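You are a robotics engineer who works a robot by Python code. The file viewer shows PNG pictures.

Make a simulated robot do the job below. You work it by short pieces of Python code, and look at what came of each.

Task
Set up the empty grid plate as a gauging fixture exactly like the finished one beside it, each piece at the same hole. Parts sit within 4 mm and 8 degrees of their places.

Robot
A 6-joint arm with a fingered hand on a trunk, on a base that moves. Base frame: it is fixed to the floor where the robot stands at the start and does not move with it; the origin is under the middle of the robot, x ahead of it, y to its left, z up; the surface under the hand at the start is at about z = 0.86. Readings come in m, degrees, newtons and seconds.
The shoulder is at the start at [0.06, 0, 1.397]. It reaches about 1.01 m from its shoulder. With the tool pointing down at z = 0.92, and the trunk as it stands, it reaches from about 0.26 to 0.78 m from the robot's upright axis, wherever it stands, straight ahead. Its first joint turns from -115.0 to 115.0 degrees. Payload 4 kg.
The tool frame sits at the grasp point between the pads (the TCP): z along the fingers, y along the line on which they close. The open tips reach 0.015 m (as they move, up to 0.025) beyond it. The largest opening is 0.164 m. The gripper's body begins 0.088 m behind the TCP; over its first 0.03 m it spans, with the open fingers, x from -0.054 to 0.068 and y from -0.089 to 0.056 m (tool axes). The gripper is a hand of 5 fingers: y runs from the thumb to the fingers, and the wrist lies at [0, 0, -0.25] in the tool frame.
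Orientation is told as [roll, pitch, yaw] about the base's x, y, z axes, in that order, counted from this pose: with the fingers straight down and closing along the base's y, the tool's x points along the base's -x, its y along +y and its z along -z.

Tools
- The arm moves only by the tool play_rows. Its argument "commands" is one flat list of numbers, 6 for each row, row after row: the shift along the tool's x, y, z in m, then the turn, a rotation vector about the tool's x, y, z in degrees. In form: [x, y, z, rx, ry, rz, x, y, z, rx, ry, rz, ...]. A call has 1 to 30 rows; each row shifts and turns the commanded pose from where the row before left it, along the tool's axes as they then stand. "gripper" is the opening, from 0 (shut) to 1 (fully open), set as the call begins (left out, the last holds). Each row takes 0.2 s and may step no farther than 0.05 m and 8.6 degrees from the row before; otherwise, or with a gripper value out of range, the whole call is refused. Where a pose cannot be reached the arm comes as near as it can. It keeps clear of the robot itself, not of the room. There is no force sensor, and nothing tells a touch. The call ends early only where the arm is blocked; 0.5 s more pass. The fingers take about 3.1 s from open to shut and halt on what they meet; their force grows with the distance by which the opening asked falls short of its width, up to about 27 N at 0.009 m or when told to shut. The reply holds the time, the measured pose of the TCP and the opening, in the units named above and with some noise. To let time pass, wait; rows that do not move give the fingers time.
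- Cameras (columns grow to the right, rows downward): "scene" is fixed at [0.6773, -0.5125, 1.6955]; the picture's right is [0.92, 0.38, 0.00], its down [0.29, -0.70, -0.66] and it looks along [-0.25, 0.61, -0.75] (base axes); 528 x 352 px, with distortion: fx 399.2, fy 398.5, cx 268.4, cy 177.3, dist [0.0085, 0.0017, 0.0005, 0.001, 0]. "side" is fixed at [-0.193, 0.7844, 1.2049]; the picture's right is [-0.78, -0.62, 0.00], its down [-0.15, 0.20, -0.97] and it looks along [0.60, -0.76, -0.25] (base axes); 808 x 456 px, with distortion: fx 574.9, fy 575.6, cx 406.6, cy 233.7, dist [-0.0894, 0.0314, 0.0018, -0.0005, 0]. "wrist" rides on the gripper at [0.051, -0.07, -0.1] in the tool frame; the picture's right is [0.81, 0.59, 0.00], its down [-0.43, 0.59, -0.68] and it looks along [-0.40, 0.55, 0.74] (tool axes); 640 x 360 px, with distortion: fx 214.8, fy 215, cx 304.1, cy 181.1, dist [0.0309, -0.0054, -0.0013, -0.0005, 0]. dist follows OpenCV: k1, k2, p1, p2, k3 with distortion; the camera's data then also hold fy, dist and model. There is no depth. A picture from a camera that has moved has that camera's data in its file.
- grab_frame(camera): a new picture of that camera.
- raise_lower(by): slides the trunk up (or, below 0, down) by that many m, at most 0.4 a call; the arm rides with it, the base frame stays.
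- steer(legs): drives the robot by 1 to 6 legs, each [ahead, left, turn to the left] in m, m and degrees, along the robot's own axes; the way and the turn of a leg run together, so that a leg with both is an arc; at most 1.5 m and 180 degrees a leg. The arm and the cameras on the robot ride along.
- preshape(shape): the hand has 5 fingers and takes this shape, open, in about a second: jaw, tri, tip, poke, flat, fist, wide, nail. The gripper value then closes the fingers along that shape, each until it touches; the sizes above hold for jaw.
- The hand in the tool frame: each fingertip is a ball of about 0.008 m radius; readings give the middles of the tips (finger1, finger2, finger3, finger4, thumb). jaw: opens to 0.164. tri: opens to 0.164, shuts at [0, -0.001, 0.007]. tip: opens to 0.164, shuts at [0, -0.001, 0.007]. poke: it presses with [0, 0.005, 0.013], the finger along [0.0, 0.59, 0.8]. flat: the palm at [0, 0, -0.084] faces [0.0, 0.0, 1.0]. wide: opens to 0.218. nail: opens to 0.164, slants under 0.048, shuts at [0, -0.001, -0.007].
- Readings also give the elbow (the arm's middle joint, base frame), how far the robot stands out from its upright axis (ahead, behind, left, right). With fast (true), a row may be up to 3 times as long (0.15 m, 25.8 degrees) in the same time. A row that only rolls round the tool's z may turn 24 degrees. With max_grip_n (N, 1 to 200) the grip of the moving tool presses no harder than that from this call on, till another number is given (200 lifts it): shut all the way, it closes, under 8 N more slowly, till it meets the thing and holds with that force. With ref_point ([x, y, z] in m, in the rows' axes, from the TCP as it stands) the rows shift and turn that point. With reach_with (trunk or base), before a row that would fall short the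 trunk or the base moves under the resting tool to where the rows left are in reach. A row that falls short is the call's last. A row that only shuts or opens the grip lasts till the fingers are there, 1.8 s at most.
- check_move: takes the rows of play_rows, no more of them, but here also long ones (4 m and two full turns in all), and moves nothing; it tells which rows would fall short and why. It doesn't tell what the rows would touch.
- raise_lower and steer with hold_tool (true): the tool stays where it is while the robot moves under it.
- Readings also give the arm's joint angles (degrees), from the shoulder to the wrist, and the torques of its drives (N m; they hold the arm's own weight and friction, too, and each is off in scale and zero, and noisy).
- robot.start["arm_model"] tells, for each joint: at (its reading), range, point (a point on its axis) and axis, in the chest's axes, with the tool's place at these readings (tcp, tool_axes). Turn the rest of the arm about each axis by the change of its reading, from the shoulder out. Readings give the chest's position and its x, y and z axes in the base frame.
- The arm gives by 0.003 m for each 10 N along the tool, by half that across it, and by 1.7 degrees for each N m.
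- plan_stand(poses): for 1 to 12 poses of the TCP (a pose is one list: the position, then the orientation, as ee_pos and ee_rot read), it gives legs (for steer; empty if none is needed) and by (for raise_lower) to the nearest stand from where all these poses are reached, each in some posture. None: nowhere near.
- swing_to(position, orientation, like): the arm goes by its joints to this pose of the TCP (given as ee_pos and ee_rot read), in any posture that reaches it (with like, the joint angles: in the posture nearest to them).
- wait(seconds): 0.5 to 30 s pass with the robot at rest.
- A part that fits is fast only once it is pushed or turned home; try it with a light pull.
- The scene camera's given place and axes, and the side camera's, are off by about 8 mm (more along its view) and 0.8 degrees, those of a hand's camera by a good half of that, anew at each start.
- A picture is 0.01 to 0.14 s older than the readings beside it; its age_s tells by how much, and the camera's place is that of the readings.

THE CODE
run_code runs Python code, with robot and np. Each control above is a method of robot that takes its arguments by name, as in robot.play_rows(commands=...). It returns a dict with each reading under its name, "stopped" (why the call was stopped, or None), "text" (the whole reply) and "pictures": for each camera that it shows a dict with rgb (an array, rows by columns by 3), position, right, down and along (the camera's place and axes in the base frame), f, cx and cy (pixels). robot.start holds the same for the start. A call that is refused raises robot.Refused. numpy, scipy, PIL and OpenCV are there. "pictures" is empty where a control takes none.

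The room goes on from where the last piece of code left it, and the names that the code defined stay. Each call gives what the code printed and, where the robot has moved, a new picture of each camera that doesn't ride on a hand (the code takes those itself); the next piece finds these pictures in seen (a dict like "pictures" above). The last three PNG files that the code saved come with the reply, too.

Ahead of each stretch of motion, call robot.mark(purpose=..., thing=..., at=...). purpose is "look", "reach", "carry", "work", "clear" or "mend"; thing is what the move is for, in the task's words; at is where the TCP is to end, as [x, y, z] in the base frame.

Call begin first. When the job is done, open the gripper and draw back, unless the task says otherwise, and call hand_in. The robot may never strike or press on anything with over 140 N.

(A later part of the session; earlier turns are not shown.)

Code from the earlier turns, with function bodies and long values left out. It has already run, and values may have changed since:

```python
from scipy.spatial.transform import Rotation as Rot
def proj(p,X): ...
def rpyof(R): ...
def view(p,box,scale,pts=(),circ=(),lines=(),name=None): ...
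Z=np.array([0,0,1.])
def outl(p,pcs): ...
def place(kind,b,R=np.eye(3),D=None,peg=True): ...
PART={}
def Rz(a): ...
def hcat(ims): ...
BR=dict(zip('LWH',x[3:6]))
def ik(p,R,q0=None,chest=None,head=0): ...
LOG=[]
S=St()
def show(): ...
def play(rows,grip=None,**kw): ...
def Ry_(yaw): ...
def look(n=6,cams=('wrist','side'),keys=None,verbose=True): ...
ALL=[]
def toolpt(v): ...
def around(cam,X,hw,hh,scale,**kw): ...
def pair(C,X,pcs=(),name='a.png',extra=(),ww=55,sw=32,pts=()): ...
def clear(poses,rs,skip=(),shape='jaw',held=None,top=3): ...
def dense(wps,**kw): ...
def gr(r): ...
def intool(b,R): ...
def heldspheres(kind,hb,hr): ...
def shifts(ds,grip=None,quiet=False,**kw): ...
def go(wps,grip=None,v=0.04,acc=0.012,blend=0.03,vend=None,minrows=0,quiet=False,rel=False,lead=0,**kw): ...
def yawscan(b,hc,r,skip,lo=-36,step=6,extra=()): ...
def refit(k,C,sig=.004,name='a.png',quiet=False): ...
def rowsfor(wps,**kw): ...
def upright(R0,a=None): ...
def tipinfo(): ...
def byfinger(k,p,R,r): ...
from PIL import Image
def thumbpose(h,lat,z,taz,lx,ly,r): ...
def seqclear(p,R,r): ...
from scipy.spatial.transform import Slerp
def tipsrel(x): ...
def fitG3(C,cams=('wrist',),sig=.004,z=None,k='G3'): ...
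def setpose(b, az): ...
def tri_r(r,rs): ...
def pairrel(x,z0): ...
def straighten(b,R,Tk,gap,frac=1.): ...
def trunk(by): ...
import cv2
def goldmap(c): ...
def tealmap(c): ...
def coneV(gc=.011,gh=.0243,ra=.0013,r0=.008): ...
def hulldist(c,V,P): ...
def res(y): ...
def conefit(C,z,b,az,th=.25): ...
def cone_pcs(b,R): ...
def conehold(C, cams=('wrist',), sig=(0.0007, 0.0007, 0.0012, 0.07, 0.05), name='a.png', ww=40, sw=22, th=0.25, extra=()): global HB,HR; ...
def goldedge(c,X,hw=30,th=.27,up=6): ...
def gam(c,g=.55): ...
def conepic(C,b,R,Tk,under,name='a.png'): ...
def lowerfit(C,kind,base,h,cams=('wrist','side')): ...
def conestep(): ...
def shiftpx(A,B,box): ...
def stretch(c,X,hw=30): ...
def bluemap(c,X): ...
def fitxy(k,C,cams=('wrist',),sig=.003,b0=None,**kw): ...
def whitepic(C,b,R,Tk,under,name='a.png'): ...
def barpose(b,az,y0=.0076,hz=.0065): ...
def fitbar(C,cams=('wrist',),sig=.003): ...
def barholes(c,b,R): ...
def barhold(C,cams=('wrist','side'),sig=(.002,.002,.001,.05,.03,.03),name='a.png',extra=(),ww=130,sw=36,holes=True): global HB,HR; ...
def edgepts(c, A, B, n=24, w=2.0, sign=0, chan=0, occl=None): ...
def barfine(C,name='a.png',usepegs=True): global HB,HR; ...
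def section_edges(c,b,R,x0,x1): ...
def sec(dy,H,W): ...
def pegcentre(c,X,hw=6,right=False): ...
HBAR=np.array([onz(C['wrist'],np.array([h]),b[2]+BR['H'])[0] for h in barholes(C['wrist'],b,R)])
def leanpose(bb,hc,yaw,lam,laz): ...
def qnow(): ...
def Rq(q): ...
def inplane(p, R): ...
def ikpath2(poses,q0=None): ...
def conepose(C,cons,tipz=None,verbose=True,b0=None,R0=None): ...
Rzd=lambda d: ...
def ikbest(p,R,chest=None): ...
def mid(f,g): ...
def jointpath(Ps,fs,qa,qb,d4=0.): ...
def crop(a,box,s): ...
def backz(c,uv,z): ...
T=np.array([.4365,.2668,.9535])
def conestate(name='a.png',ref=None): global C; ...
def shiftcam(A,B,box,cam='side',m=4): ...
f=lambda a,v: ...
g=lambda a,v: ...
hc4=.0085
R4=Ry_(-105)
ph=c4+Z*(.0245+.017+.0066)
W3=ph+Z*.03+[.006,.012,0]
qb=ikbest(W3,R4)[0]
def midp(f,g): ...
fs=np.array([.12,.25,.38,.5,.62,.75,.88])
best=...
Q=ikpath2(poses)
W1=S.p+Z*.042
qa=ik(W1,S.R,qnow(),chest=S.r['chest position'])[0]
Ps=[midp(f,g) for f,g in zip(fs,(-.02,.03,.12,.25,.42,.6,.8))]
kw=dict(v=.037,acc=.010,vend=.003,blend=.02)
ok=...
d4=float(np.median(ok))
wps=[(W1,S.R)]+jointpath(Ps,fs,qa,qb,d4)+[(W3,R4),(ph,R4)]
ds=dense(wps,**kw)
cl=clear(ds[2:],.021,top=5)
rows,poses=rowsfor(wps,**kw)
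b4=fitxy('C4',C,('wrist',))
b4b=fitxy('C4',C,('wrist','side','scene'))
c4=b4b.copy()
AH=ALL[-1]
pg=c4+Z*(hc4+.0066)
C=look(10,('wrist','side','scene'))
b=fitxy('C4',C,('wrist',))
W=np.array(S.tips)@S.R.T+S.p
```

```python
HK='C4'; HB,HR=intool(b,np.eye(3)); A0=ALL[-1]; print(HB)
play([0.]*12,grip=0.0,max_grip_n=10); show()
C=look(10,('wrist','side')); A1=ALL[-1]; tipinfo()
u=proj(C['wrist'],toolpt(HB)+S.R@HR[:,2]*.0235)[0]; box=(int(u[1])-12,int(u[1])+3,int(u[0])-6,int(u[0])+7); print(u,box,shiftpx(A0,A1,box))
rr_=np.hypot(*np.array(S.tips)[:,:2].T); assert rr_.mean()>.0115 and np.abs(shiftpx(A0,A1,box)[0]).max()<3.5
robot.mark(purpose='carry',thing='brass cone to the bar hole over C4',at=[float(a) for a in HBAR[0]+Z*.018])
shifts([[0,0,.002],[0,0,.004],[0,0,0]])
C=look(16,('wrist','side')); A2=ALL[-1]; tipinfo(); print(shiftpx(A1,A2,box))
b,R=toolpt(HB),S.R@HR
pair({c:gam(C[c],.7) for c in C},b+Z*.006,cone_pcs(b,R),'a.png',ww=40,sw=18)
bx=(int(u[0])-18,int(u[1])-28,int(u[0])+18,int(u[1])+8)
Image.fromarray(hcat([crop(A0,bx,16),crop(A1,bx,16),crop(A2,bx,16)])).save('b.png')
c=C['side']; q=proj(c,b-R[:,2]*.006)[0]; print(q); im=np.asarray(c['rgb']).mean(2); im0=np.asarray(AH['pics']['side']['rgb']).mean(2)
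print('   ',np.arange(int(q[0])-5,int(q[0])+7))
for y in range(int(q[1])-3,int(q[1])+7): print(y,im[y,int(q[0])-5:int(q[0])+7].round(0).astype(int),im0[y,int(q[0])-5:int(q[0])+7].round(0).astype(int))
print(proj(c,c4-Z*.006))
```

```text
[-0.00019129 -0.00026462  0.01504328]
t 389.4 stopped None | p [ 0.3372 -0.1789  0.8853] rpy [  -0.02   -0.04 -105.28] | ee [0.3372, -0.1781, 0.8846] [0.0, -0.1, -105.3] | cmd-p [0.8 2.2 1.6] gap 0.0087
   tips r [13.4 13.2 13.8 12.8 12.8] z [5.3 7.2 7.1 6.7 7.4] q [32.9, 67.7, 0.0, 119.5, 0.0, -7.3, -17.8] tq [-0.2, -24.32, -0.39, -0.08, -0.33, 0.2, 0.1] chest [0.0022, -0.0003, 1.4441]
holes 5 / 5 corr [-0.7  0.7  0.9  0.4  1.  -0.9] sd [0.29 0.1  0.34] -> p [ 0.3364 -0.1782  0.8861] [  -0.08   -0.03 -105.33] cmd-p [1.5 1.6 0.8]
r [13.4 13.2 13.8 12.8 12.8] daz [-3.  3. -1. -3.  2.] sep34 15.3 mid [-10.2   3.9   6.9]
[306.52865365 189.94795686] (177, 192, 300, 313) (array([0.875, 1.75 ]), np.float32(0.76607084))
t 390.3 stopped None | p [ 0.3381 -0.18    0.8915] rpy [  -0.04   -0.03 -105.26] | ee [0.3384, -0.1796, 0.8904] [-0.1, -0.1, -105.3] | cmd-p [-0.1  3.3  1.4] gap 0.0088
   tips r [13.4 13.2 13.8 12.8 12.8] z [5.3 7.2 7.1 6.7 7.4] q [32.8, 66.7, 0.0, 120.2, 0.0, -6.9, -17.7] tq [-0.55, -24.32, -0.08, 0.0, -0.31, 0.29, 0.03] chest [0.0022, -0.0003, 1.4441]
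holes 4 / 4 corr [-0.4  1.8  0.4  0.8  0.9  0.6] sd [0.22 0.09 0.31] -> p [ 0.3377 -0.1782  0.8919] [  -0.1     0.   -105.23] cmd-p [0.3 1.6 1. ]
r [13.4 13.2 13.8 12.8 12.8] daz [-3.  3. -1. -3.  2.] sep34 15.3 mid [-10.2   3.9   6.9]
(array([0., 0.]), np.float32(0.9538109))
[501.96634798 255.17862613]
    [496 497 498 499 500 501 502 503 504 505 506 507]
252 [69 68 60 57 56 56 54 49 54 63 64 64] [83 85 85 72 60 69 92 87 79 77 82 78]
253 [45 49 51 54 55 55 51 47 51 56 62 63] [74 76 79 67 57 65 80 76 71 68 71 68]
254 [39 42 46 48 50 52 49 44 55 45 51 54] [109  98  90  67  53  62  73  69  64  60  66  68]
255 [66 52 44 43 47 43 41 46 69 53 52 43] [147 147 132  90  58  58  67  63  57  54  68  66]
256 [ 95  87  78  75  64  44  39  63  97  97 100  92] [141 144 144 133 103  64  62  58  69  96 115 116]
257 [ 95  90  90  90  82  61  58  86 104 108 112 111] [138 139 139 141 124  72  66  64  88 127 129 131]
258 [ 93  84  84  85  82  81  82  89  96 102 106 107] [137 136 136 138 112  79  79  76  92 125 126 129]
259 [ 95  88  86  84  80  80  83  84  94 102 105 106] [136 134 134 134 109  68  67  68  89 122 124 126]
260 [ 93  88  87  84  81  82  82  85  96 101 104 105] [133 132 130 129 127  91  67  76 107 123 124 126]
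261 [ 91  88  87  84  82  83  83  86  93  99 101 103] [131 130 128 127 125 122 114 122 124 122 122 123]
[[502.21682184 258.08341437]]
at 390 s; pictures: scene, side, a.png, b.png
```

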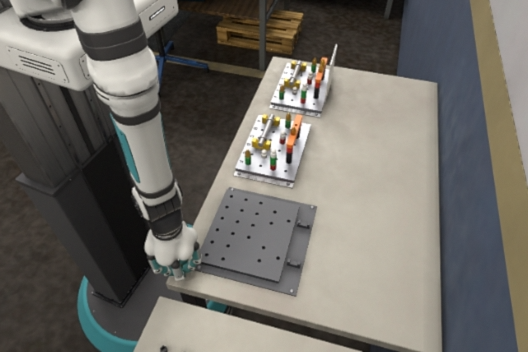

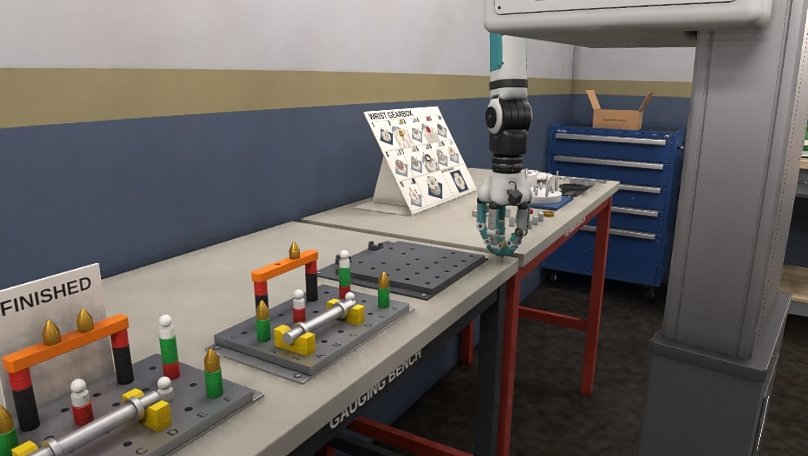

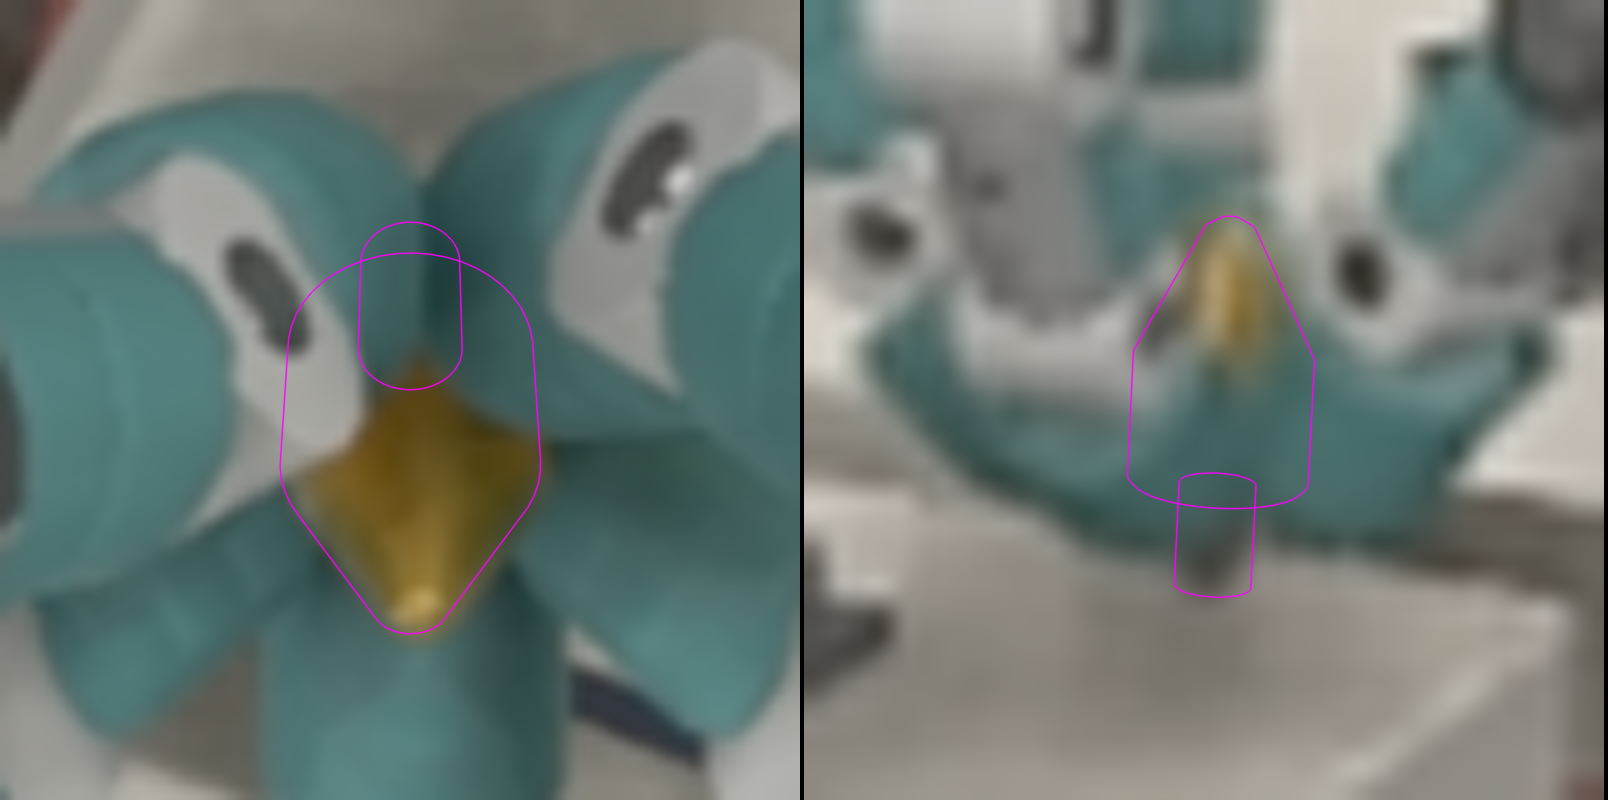

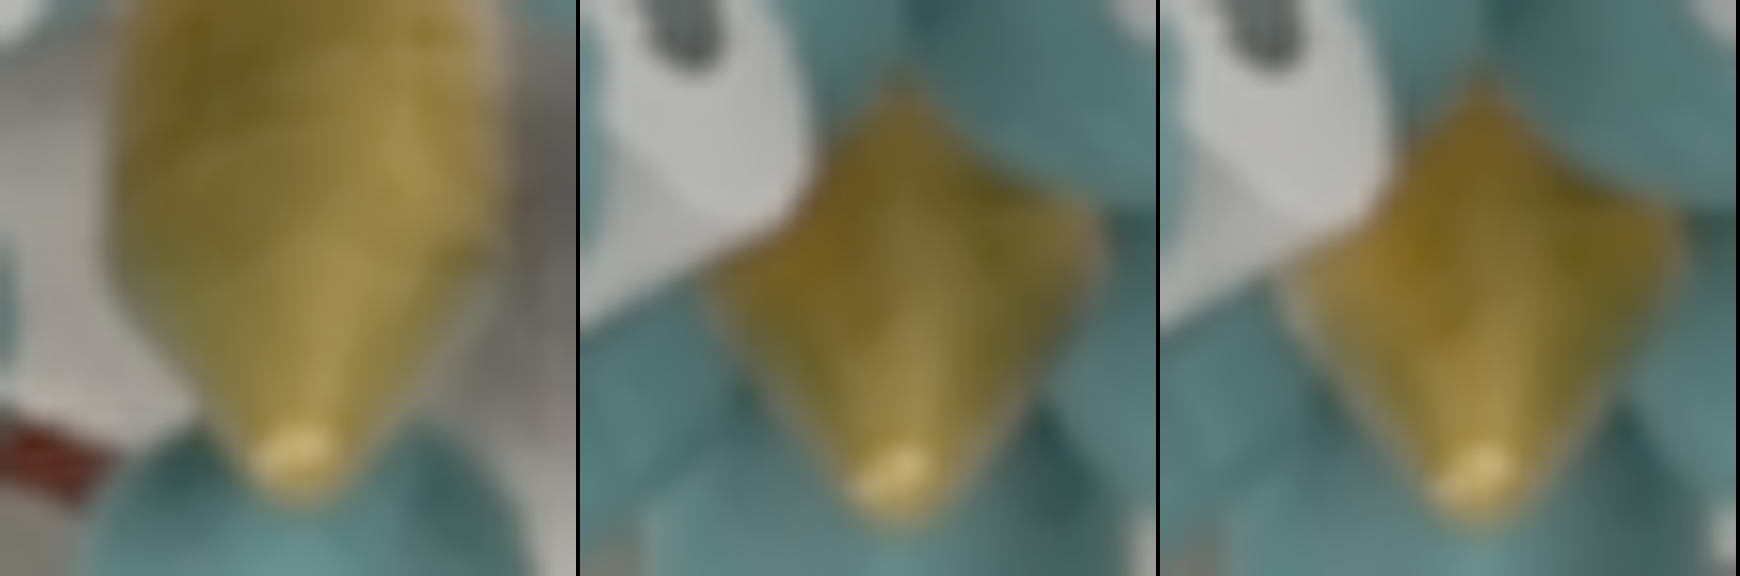

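```python
c=C['side']; ray=c4-c['position']; ray[2]=0; ray/=np.linalg.norm(ray); rr=np.cross(ray,Z)
tipw=toolpt(HB)-Z*.0095-rr*.0006; CONS=[(S.R.T@rr,(tipw-S.p)@rr)]; print(CONS)
RING=np.mean([np.array(l['tips'])[:,:2].mean(0) for l in LOG[-12:]],0); print(RING*1000)
b,R,Pe=conepose(C,CONS)
a=around(gam(C['wrist']),b+Z*.018,24,24,18,lines=outl(C['wrist'],cone_pcs(b,R)))
u=proj(C['wrist'],b+Z*.018)[0]; x0,y0=int(u[0]-24),int(u[1]-24)
for p_ in Pe: cv2.circle(a,tuple(((p_-[x0,y0]+.5)*18).astype(int)),2,(0,0,255),-1)
Image.fromarray(a).save('a.png')
hb,hr=intool(b,R)
T=np.array([.4311,.3023,.9535])
for y in (-184,-178,-172,-166,-160):
    Rt=upright(Ry_(y),hr[:,2]); pp=T+Z*.003-Rt@hb
    print(y,clear([(pp,Rt)],.0135,skip=['C4'],top=2),clear([(pp,Rt)],.0205,skip=['C4'],top=2),clear([(pp+Z*h,Rt) for h in np.arange(0,.04,.003)],.0205,skip=['C4','BAR'],top=1),ikbest(pp,Rt)[:1])
```

```text
[(array([-0.68962187, -0.72416855,  0.00125775]), np.float64(-0.0002575342303762614))]
[-0.11833333  0.25833333]
cone fit [ 0.46  0.47 -0.38] tilt [ 2.2 -3.2] dil -0.8 n 39 sd [0.24 0.33 0.35] [2.  1.3] cost 4.7 tip in tool [ 1.31 -1.03 24.88]
-184 [(0.3, 'BAR', 'f5.2', 0), (2.2, 'C3', 'f2.2', 0)] [(-1.3, 'C3', 'f2.2', 0), (-0.1, 'BAR', 'f5.2', 0)] [(-1.3, 'C3', 'f2.2', 0)] [array([-39.6,  59.6, 100.8,  -1. ,  23.4, 134.5])]
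-178 [(0.3, 'BAR', 'f5.2', 0), (3.9, 'C3', 'f2.2', 0)] [(-0.1, 'BAR', 'f5.2', 0), (1.1, 'C3', 'f2.2', 0)] [(1.1, 'C3', 'f2.2', 0)] [array([-39.8,  59.6, 100.9,  -2. ,  23.3, 129.6])]
-172 [(0.3, 'BAR', 'f5.2', 0), (5.8, 'C3', 'f2.2', 0)] [(-0.1, 'BAR', 'f5.2', 0), (3.6, 'C3', 'f2.2', 0)] [(3.6, 'C3', 'f2.2', 0)] [array([-40. ,  59.6, 101. ,  -2.9,  23.1, 124.7])]
-166 [(0.3, 'BAR', 'f5.2', 0), (5.0, 'C3', 'f3.2', 0)] [(-0.1, 'BAR', 'f5.2', 0), (2.4, 'C3', 'f3.2', 0)] [(2.4, 'C3', 'f3.2', 0)] [array([-40.2,  59.5, 101.1,  -3.9,  22.9, 119.8])]
-160 [(0.3, 'BAR', 'f5.2', 0), (3.3, 'C3', 'f3.2', 0)] [(-0.1, 'BAR', 'f5.2', 0), (0.0, 'C3', 'f3.2', 0)] [(0.0, 'C3', 'f3.2', 0)] [array([-40.4,  59.5, 101.3,  -4.8,  22.7, 114.9])]
at 390 s; pictures: a.png
```

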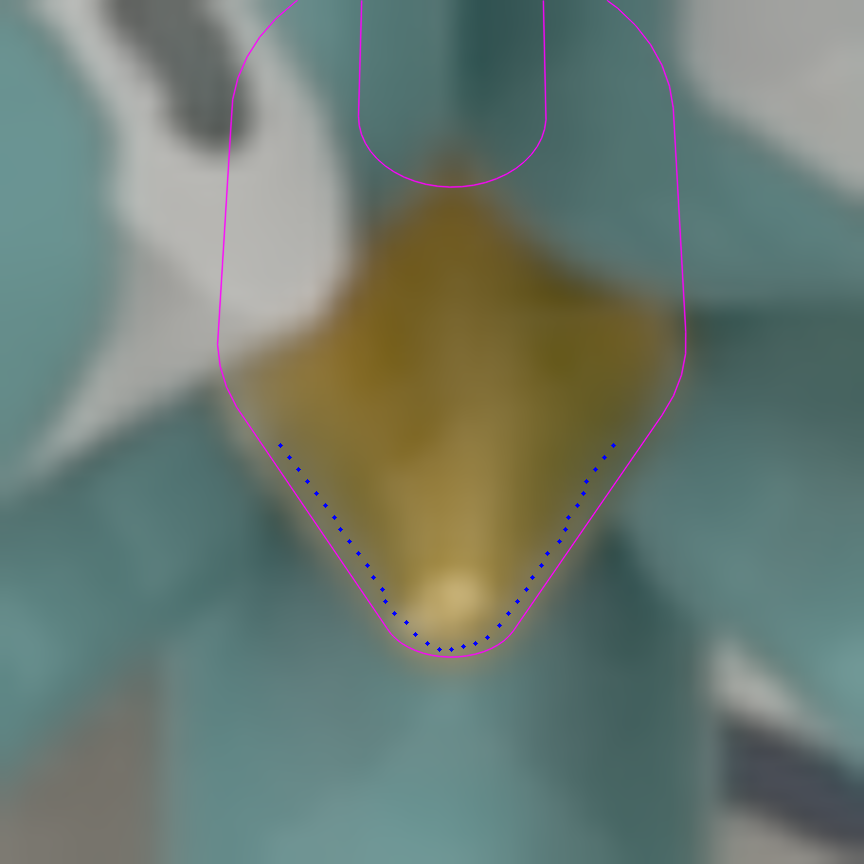

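```python
HB=np.array([.0002,.0002,.0150]); HR=np.diag([-1.,1,-1])
Rt=Ry_(-171); pp=T+Z*(.0095+.0055)-Rt@HB
W1=S.p+[.002,.003,.03]; W3=np.r_[pp[:2],1.016]
qa=ik(W1,S.R,qnow(),chest=S.r['chest position'])[0]; qb=ikbest(W3,Rt)[0]; print(qa.round(1),qb)
fs=np.array([.12,.25,.38,.5,.62,.75,.88]); Ps=[midp(f,g) for f,g in zip(fs,(.25,.48,.68,.85,.98,1.05,1.05))]
sl=Slerp([0,1],Rot.from_matrix([S.R,Rt])); kw=dict(v=.034,acc=.009,vend=.003,blend=.02)
def wp(d4):
    o=[]
    for p,f in zip(Ps,fs):
        e=p-np.array(S.r['chest position'])-[.06,0,0]; e[2]=0; e/=np.linalg.norm(e)
        o.append((p,Rot.from_rotvec(e*np.radians(d4)*min(1,2*np.sin(np.pi*f))).as_matrix()@sl(f).as_matrix()))
    return [(W1,S.R)]+o+[(W3,Rt),(pp,Rt)]
ok=[d4 for d4 in (-1.2,-.9,-.6,-.3,0,.3,.6,.9,1.2,1.5) if robot.check_move(commands=rowsfor(wp(d4),**kw)[0])['text'].startswith('every row')]
print(ok); d4=float(np.median(ok)); wps=wp(d4)
ds=dense(wps,**kw); cl=clear(ds[4:],.0135,skip=[HK],held=heldspheres('gold',HB,HR),top=5); print(cl); assert cl[0][0]>3
rows,poses=rowsfor(wps,**kw); assert robot.check_move(commands=rows)['text'].startswith('every row')
print(np.array([p for p,_ in poses]).round(3)[-9:])
robot.mark(purpose='carry',thing='brass cone to the bar hole over C4',at=[float(a) for a in pp-Z*.012])
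go(wps,**kw)
b,R,tip=conestate(ref=A2); A4=ALL[-1]
x,inf=refit('BAR',{'wrist':C['wrist']},sig=.002,name=None); Rb=Rz(x[3]); print([ (x[:3]+Rb@[s*.018,0,BR['H']]).round(4) for s in (1,-1)])
view(C['wrist'],(0,0,640,360),2.5,name='b.png');
```

```text
[ 31.8  61.6 123.9   0.3  -5.4 -16.9] [-39.4  51.9 107.6  -0.   20.4 120.4]
[-0.3, 0]
[(4.5, 'BAR', 'held', 79), (10.7, 'C3', 'f3.2', 79), (18.9, 'bench', 'held', 0), (25.1, 'tray', 'f1.2', 0), (25.8, 'traybase', 'f2.2', 0)]
[[0.404 0.161 1.018]
 [0.41  0.194 1.021]
 [0.416 0.227 1.021]
 [0.423 0.259 1.02 ]
 [0.428 0.287 1.017]
 [0.431 0.301 1.009]
 [0.431 0.302 0.996]
 [0.431 0.302 0.986]
 [0.431 0.302 0.984]]
t 395.6 stopped None | p [0.4322 0.3022 0.9829] rpy [  -0.27    0.23 -171.12] | ee [0.4333, 0.3024, 0.9825] [-0.3, 0.2, -171.1] | cmd-p [-0.6  2.7  0. ] gap 0.0088
   tips r [12.1 13.2 13.8 12.8 12.8] z [6.9 7.2 7.1 6.7 7.4] q [-39.0, 56.3, 0.0, 105.9, 0.5, 17.3, 119.5] tq [-0.49, -27.83, -0.01, -5.33, -0.38, 0.0, 0.09] chest [0.0017, 0.003, 1.4433]
holes 11 / 11 corr [ 0.7  0.2  0.3  0.8 -0.3  0.8] sd [0.2  0.08 0.25] -> p [0.433  0.3024 0.9832] [  -0.31    0.25 -171.07] cmd-p [-1.3  2.6 -0.3]
tip-hole [2.19 0.09 5.16] tilt [-0.2 -0.3]
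apex shift (array([-0.25 ,  1.875]), np.float32(0.8100821))
peg px [276.16 257.35] hole px [[277.55 264.18]]
    [270 271 272 273 274 275 276 277 278 279 280 281 282 283 284]
255 [67 64 57 49 51 47 63 67 65 64 62 60 58 53 48]
256 [63 52 45 67 63 41 52 61 62 61 60 57 54 48 45]
257 [ 45  47  83 143  73  39  42  46  54  56  53  52  46  42  41]
258 [ 98 160 183 175  78  37  41  44  48  42  42  42  39  39  48]
259 [190 188 184 174 101  53  49  59  64  86 106  92  87  85  87]
260 [185 179 175 174 147  81  55  55  64  95 108 106  95  86  80]
261 [176 173 170 168 168 126  75  70  77  92  96  93  89  85  78]
262 [170 170 168 160 150 125  88  83  81  85  93  90  87  86  78]
263 [174 163 128 102  94  77  63  54  53  55  71  84  83  84  78]
264 [130 103  89  82  72  38  31  31  31  32  55  78  78  84  99]
BAR moved by [-1.22 -0.26 -0.06] -1.2 [154] 0.17 sd [0.14 0.11] in tool [-3.  18.1 41.7]
[array([0.4307, 0.3022, 0.953 ]), array([0.4352, 0.2665, 0.953 ])]
at 396 s; pictures: scene, side, a.png, b.png
```

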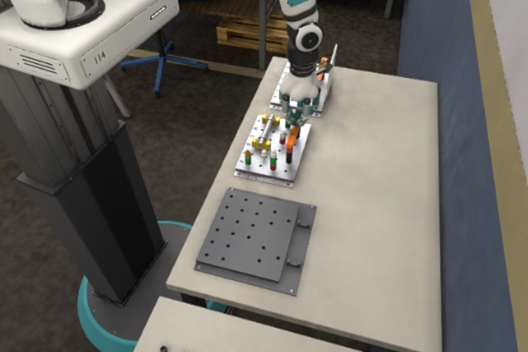

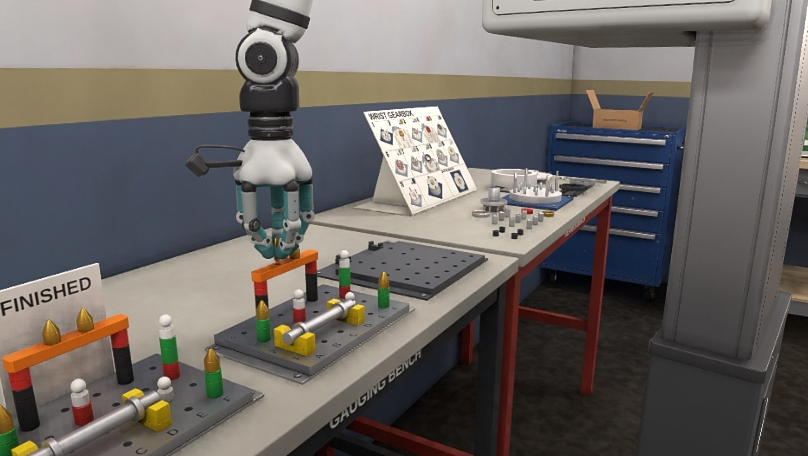

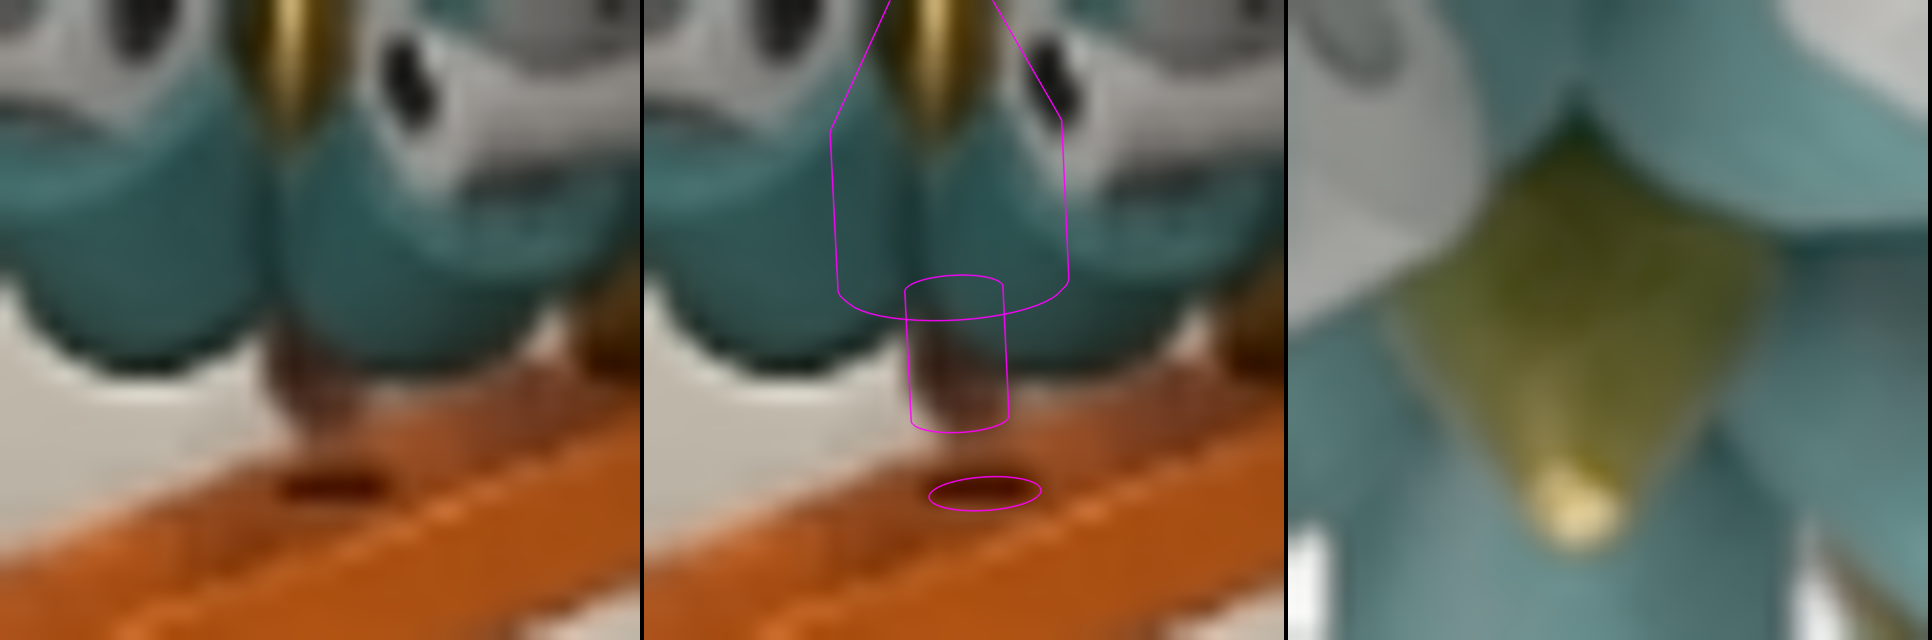

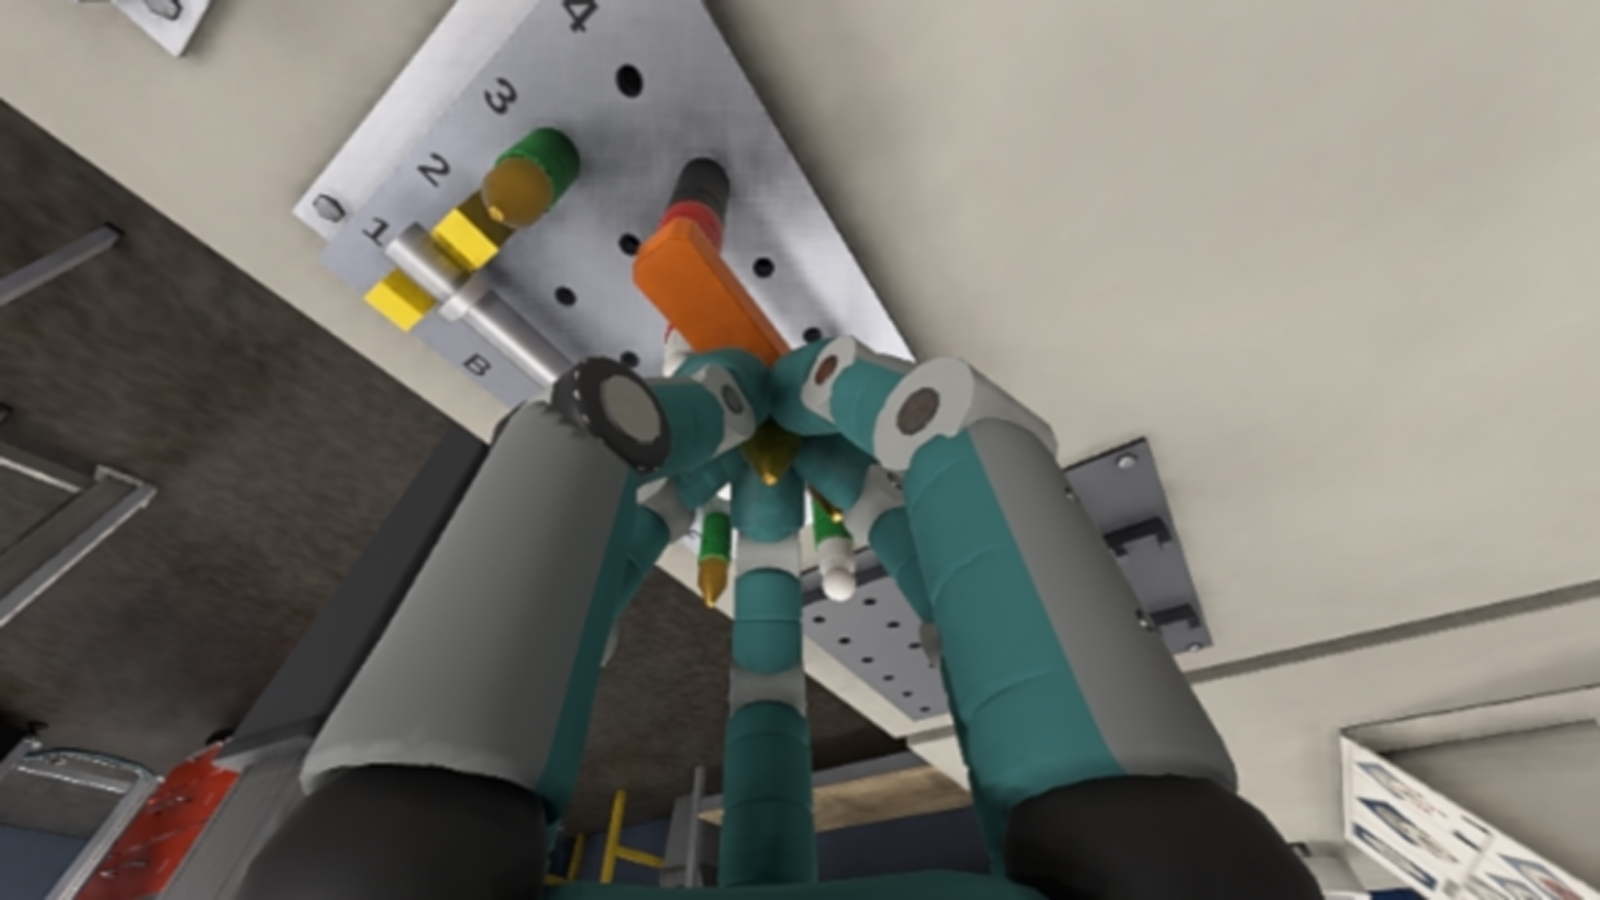

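```python
T=np.array([.4310,.3024,.9535]); HB=HB+S.R.T@np.array([-.61,-.79,0])*.00015
shifts([[-.0014,.0001,-.0012],[-.0006,0,-.0016],[0,0,0]])
box=(178,196,301,315)
b,R,tip=conestate(ref=A4)
x,inf=refit('BAR',{'wrist':C['wrist']},sig=.002,name=None); Rb=Rz(x[3]); print([ (x[:3]+Rb@[s*.018,0,BR['H']]).round(4) for s in (1,-1)])
```

```text
t 396.2 stopped None | p [0.4302 0.3024 0.9806] rpy [  -0.18    0.2  -171.04] | ee [0.4301, 0.3031, 0.9795] [-0.2, 0.2, -171.0] | cmd-p [-0.5  2.6 -0.5] gap 0.0088
   tips r [12.1 13.2 13.8 12.8 12.8] z [6.9 7.2 7.1 6.7 7.4] q [-39.1, 56.6, 0.0, 106.0, 0.5, 16.9, 119.7] tq [0.07, -28.36, -0.09, -5.21, -0.27, 0.07, 0.04] chest [0.0017, 0.0032, 1.4433]
holes 10 / 10 corr [ 0.4  0.2 -0.1  1.6 -0.4  0.7] sd [0.19 0.08 0.24] -> p [0.4306 0.3027 0.9806] [  -0.27    0.24 -171.01] cmd-p [-1.   2.4 -0.4]
tip-hole [-0.17  0.12  2.55] tilt [-0.2 -0.3]
apex shift (array([0., 0.]), np.float32(0.9996291))
peg px [277.31 259.48] hole px [[277.54 264.21]]
    [271 272 273 274 275 276 277 278 279 280 281 282 283 284 285]
257 [67 65 63 54 45 39 58 65 65 65 65 64 62 58 52]
258 [67 64 52 44 48 37 49 60 63 64 63 62 59 55 51]
259 [ 56  44  52 102 111  40  36  48  57  61  60  58  56  52  49]
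260 [ 61  75 133 188 118  40  33  37  47  57  57  55  53  51  51]
261 [145 166 177 181 122  53  37  41  47  55  54  54  55  55  59]
262 [170 165 160 152 110  67  46  41  42  53  53  55  56  57  60]
263 [158 120  92  87  60  48  39  28  25  38  50  50  52  53  58]
264 [90 77 66 57 25 17 14 11 11 29 44 47 55 78 95]
265 [ 77  71  66  64  44  45  43  38  41  47  48  88 106  88  82]
266 [76 67 60 58 55 46 45 52 74 89 98 85 81 80 80]
BAR moved by [-1.16 -0.13 -0.05] -1.1 [153] 0.15 sd [0.14 0.11] in tool [-0.6 18.5 39.1]
[array([0.4308, 0.3023, 0.953 ]), array([0.4353, 0.2666, 0.953 ])]
at 396 s; pictures: scene, side, a.png
```

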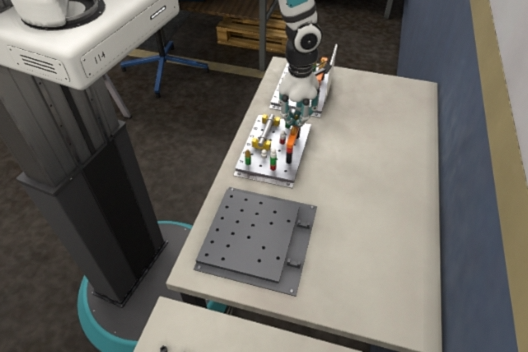

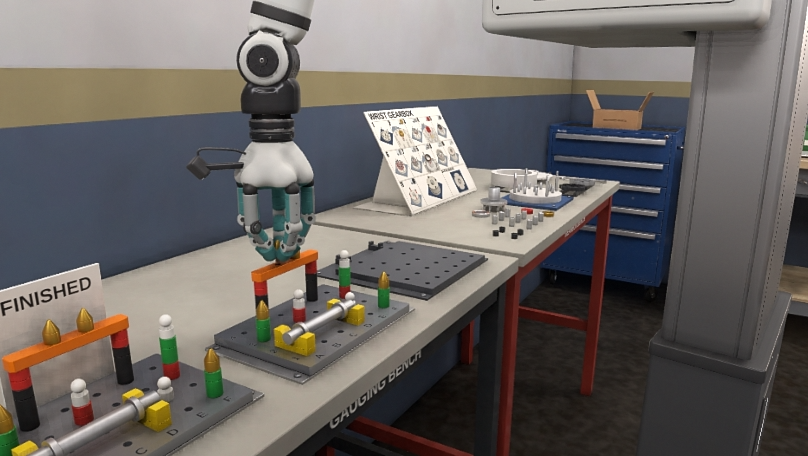

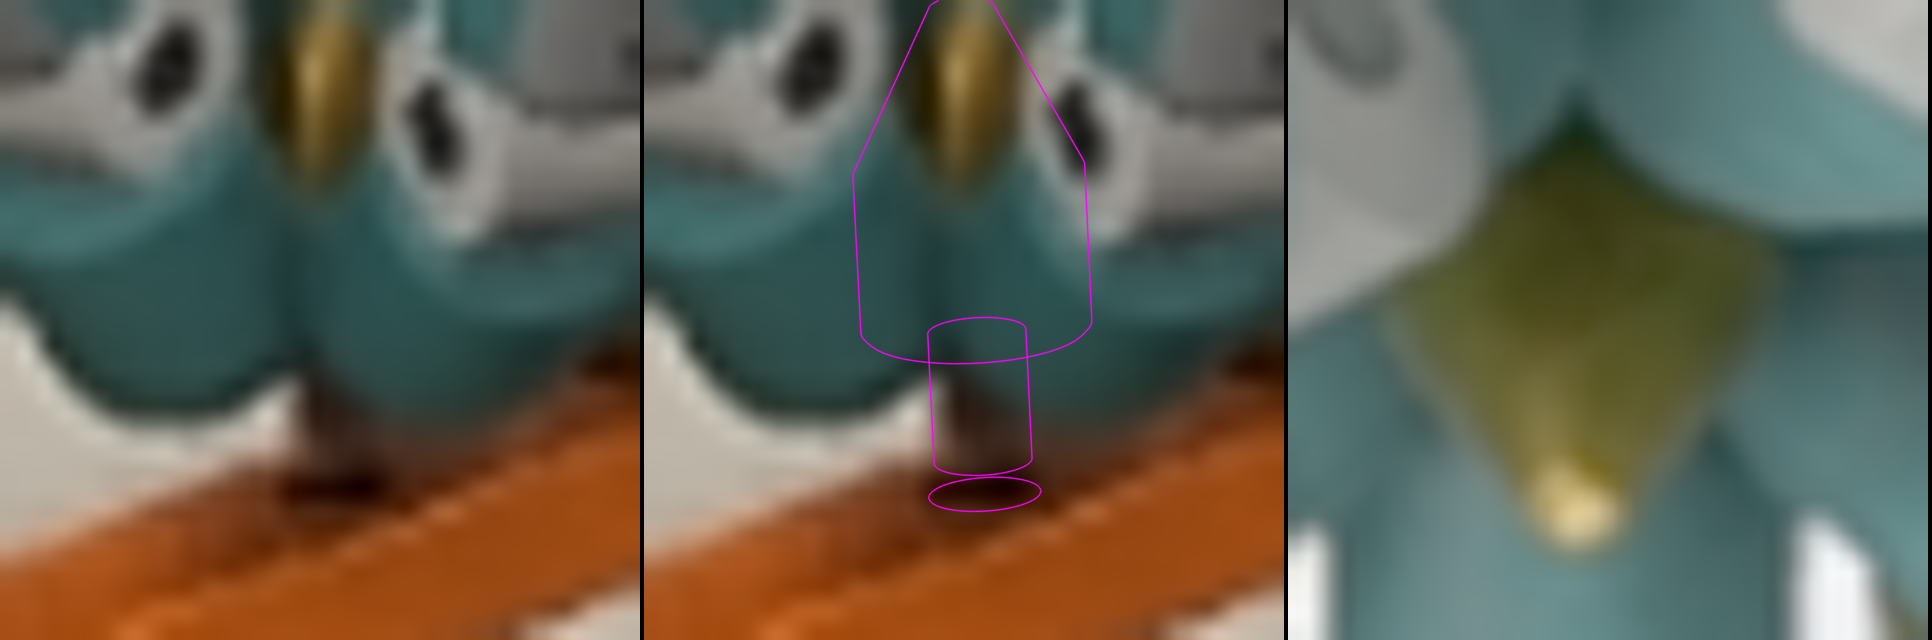

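```python
robot.mark(purpose='carry',thing='brass cone into the bar hole over C4',at=[float(a) for a in S.p-Z*.009])
shifts([[0,0,-.002],[0,0,-.002],[0,0,-.001],[0,0,0]])
b,R,tip=conestate(ref=A4)
x,inf=refit('BAR',{'wrist':C['wrist']},sig=.002,name=None)
```

```text
t 397.1 stopped None | p [0.4298 0.303  0.9743] rpy [  -0.19    0.22 -171.05] | ee [0.4299, 0.3034, 0.9735] [-0.2, 0.2, -171.0] | cmd-p [-0.2  2.   0.8] gap 0.0088
   tips r [12.1 13.2 13.8 12.8 12.8] z [6.9 7.2 7.1 6.7 7.4] q [-39.2, 57.4, 0.0, 105.6, 0.5, 16.5, 119.8] tq [-0.38, -28.38, -0.3, -4.37, -0.34, 0.08, 0.06] chest [0.0019, 0.0033, 1.4433]
holes 11 / 11 corr [ 0.4 -0.   0.4  1.3  0.4  0.3] sd [0.18 0.07 0.24] -> p [0.4302 0.303  0.9748] [  -0.27    0.22 -171.03] cmd-p [-0.6  2.   0.4]
tip-hole [-0.57  0.44 -3.24] tilt [-0.2 -0.3]
apex shift (array([0., 0.]), np.float32(0.99876964))
peg px [277.53 263.51] hole px [[277.54 264.21]]
    [271 272 273 274 275 276 277 278 279 280 281 282 283 284 285]
261 [60 57 54 50 43 38 54 61 60 59 59 58 57 54 51]
262 [60 56 50 42 38 25 41 58 60 57 56 54 53 52 47]
263 [55 47 40 38 37 17 24 43 56 56 54 52 50 47 44]
264 [39 36 36 36 37 18 17 23 36 46 49 46 44 42 40]
265 [42 43 39 37 39 38 33 29 27 30 34 39 40 44 54]
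266 [52 46 42 36 37 35 32 36 39 63 69 80 72 74 75]
267 [49 43 37 34 35 50 56 71 82 76 69 69 69 71 72]
268 [46 41 44 59 69 81 83 76 73 73 70 72 73 74 74]
269 [55 76 83 85 87 79 74 73 74 76 73 74 76 77 77]
270 [96 89 88 81 81 81 75 76 76 78 79 81 82 81 80]
BAR moved by [-1.82 -0.22 -0.05] -0.8 [142] 0.18 sd [0.15 0.11] in tool [-0.9 18.9 33.3]
at 397 s; pictures: scene, side, a.png
```

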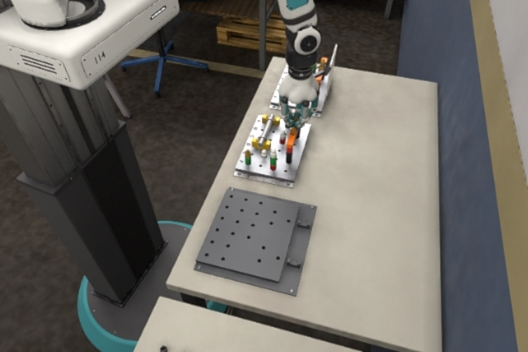

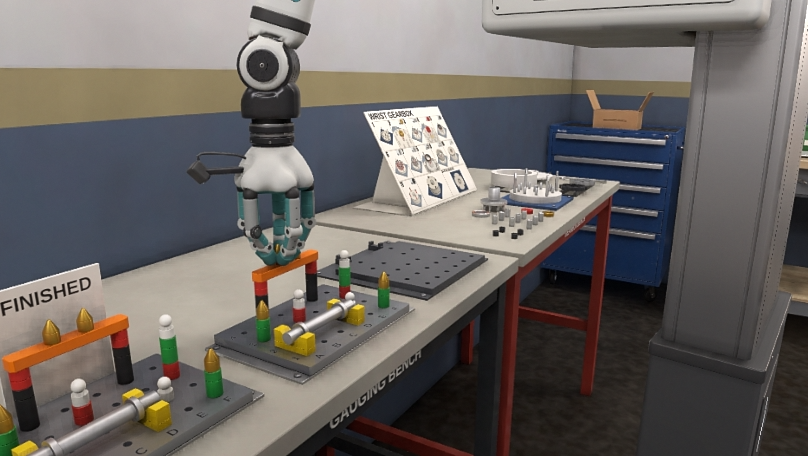

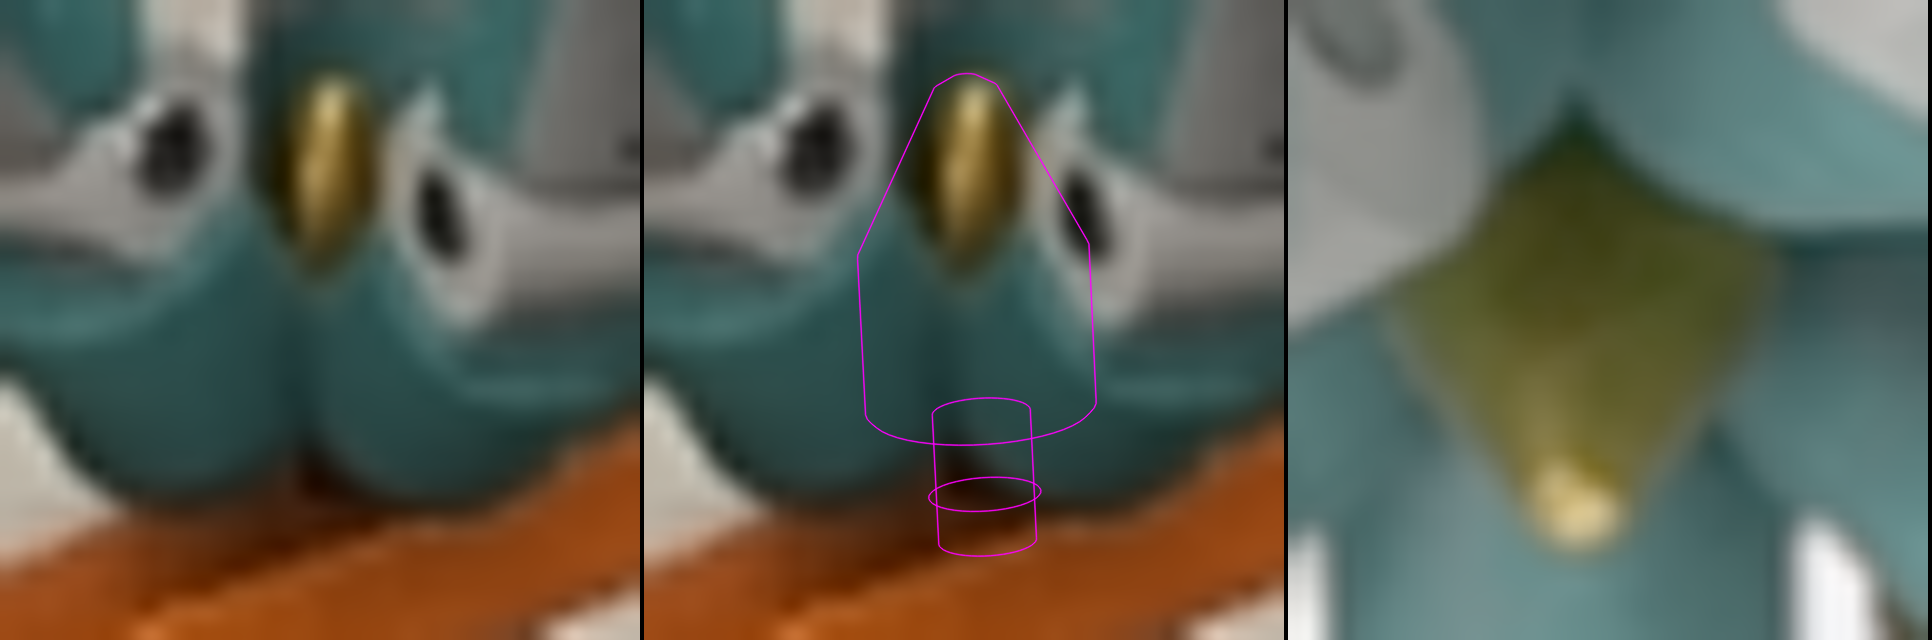

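```python
shifts([[.0006,-.0001,-.0016],[.0003,0,-.0017],[0,0,0]])
b,R,tip=conestate(ref=A4)
x,inf=refit('BAR',{'wrist':C['wrist']},sig=.002,name=None)
print(clear([(S.p,S.R)],.0135,skip=['C4'],top=2),clear([(S.p,S.R)],.0195,skip=['C4'],top=2),byfinger('C3',S.p,S.R,.0195))
```

```text
t 397.8 stopped None | p [0.4309 0.3022 0.9726] rpy [  -0.29    0.26 -171.09] | ee [0.4314, 0.3021, 0.9707] [-0.3, 0.2, -171.0] | cmd-p [-0.4  2.7 -0.8] gap 0.0088
   tips r [12.1 13.2 13.8 12.8 12.8] z [6.9 7.2 7.1 6.7 7.4] q [-39.1, 57.9, 0.0, 105.2, 0.5, 16.4, 119.6] tq [0.19, -28.32, 0.16, -5.37, -0.31, 0.14, 0.02] chest [0.0017, 0.0032, 1.4433]
holes 9 / 9 corr [ 0.5  0.5 -0.5  0.2 -0.4  0.8] sd [0.18 0.07 0.24] -> p [0.4314 0.3027 0.972 ] [  -0.3     0.29 -171.04] cmd-p [-0.9  2.2 -0.2]
tip-hole [ 0.66  0.16 -5.95] tilt [-0.2 -0.3]
apex shift (array([0.125, 0.   ]), np.float32(0.99917173))
peg px [277.23 265.12] hole px [[277.54 264.21]]
    [271 272 273 274 275 276 277 278 279 280 281 282 283 284 285]
263 [63 61 59 53 48 34 54 60 60 60 58 56 55 50 43]
264 [64 60 49 42 50 20 39 57 60 58 56 54 51 47 42]
265 [50 41 36 41 45 36 34 45 53 55 53 50 47 42 38]
266 [33 37 42 40 37 33 34 40 44 49 49 47 43 41 42]
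267 [50 48 43 38 43 51 57 64 63 58 53 53 55 56 61]
268 [47 43 52 62 73 80 79 66 58 58 64 63 63 64 65]
269 [67 78 82 81 78 73 71 65 60 60 63 63 64 64 65]
270 [91 84 83 77 75 73 73 68 64 63 65 66 67 65 66]
271 [81 79 80 77 76 76 74 73 71 71 69 66 66 63 65]
272 [ 83  81  81  79  77  78  77  76  73  71  71  65  65  77 109]
BAR moved by [-1.38 -0.31 -0.07] -0.7 [140] 0.16 sd [0.17 0.12] in tool [-1.6 18.5 30.6]
[(1.0, 'BAR', 'f3.2', 0), (5.7, 'C3', 'f3.2', 0)] [(1.2, 'BAR', 'f5.2', 0), (4.1, 'C3', 'f3.2', 0)] [29.8, 4.9, 4.1, 29.3, 39.5]
at 398 s; pictures: scene, side, a.png
```

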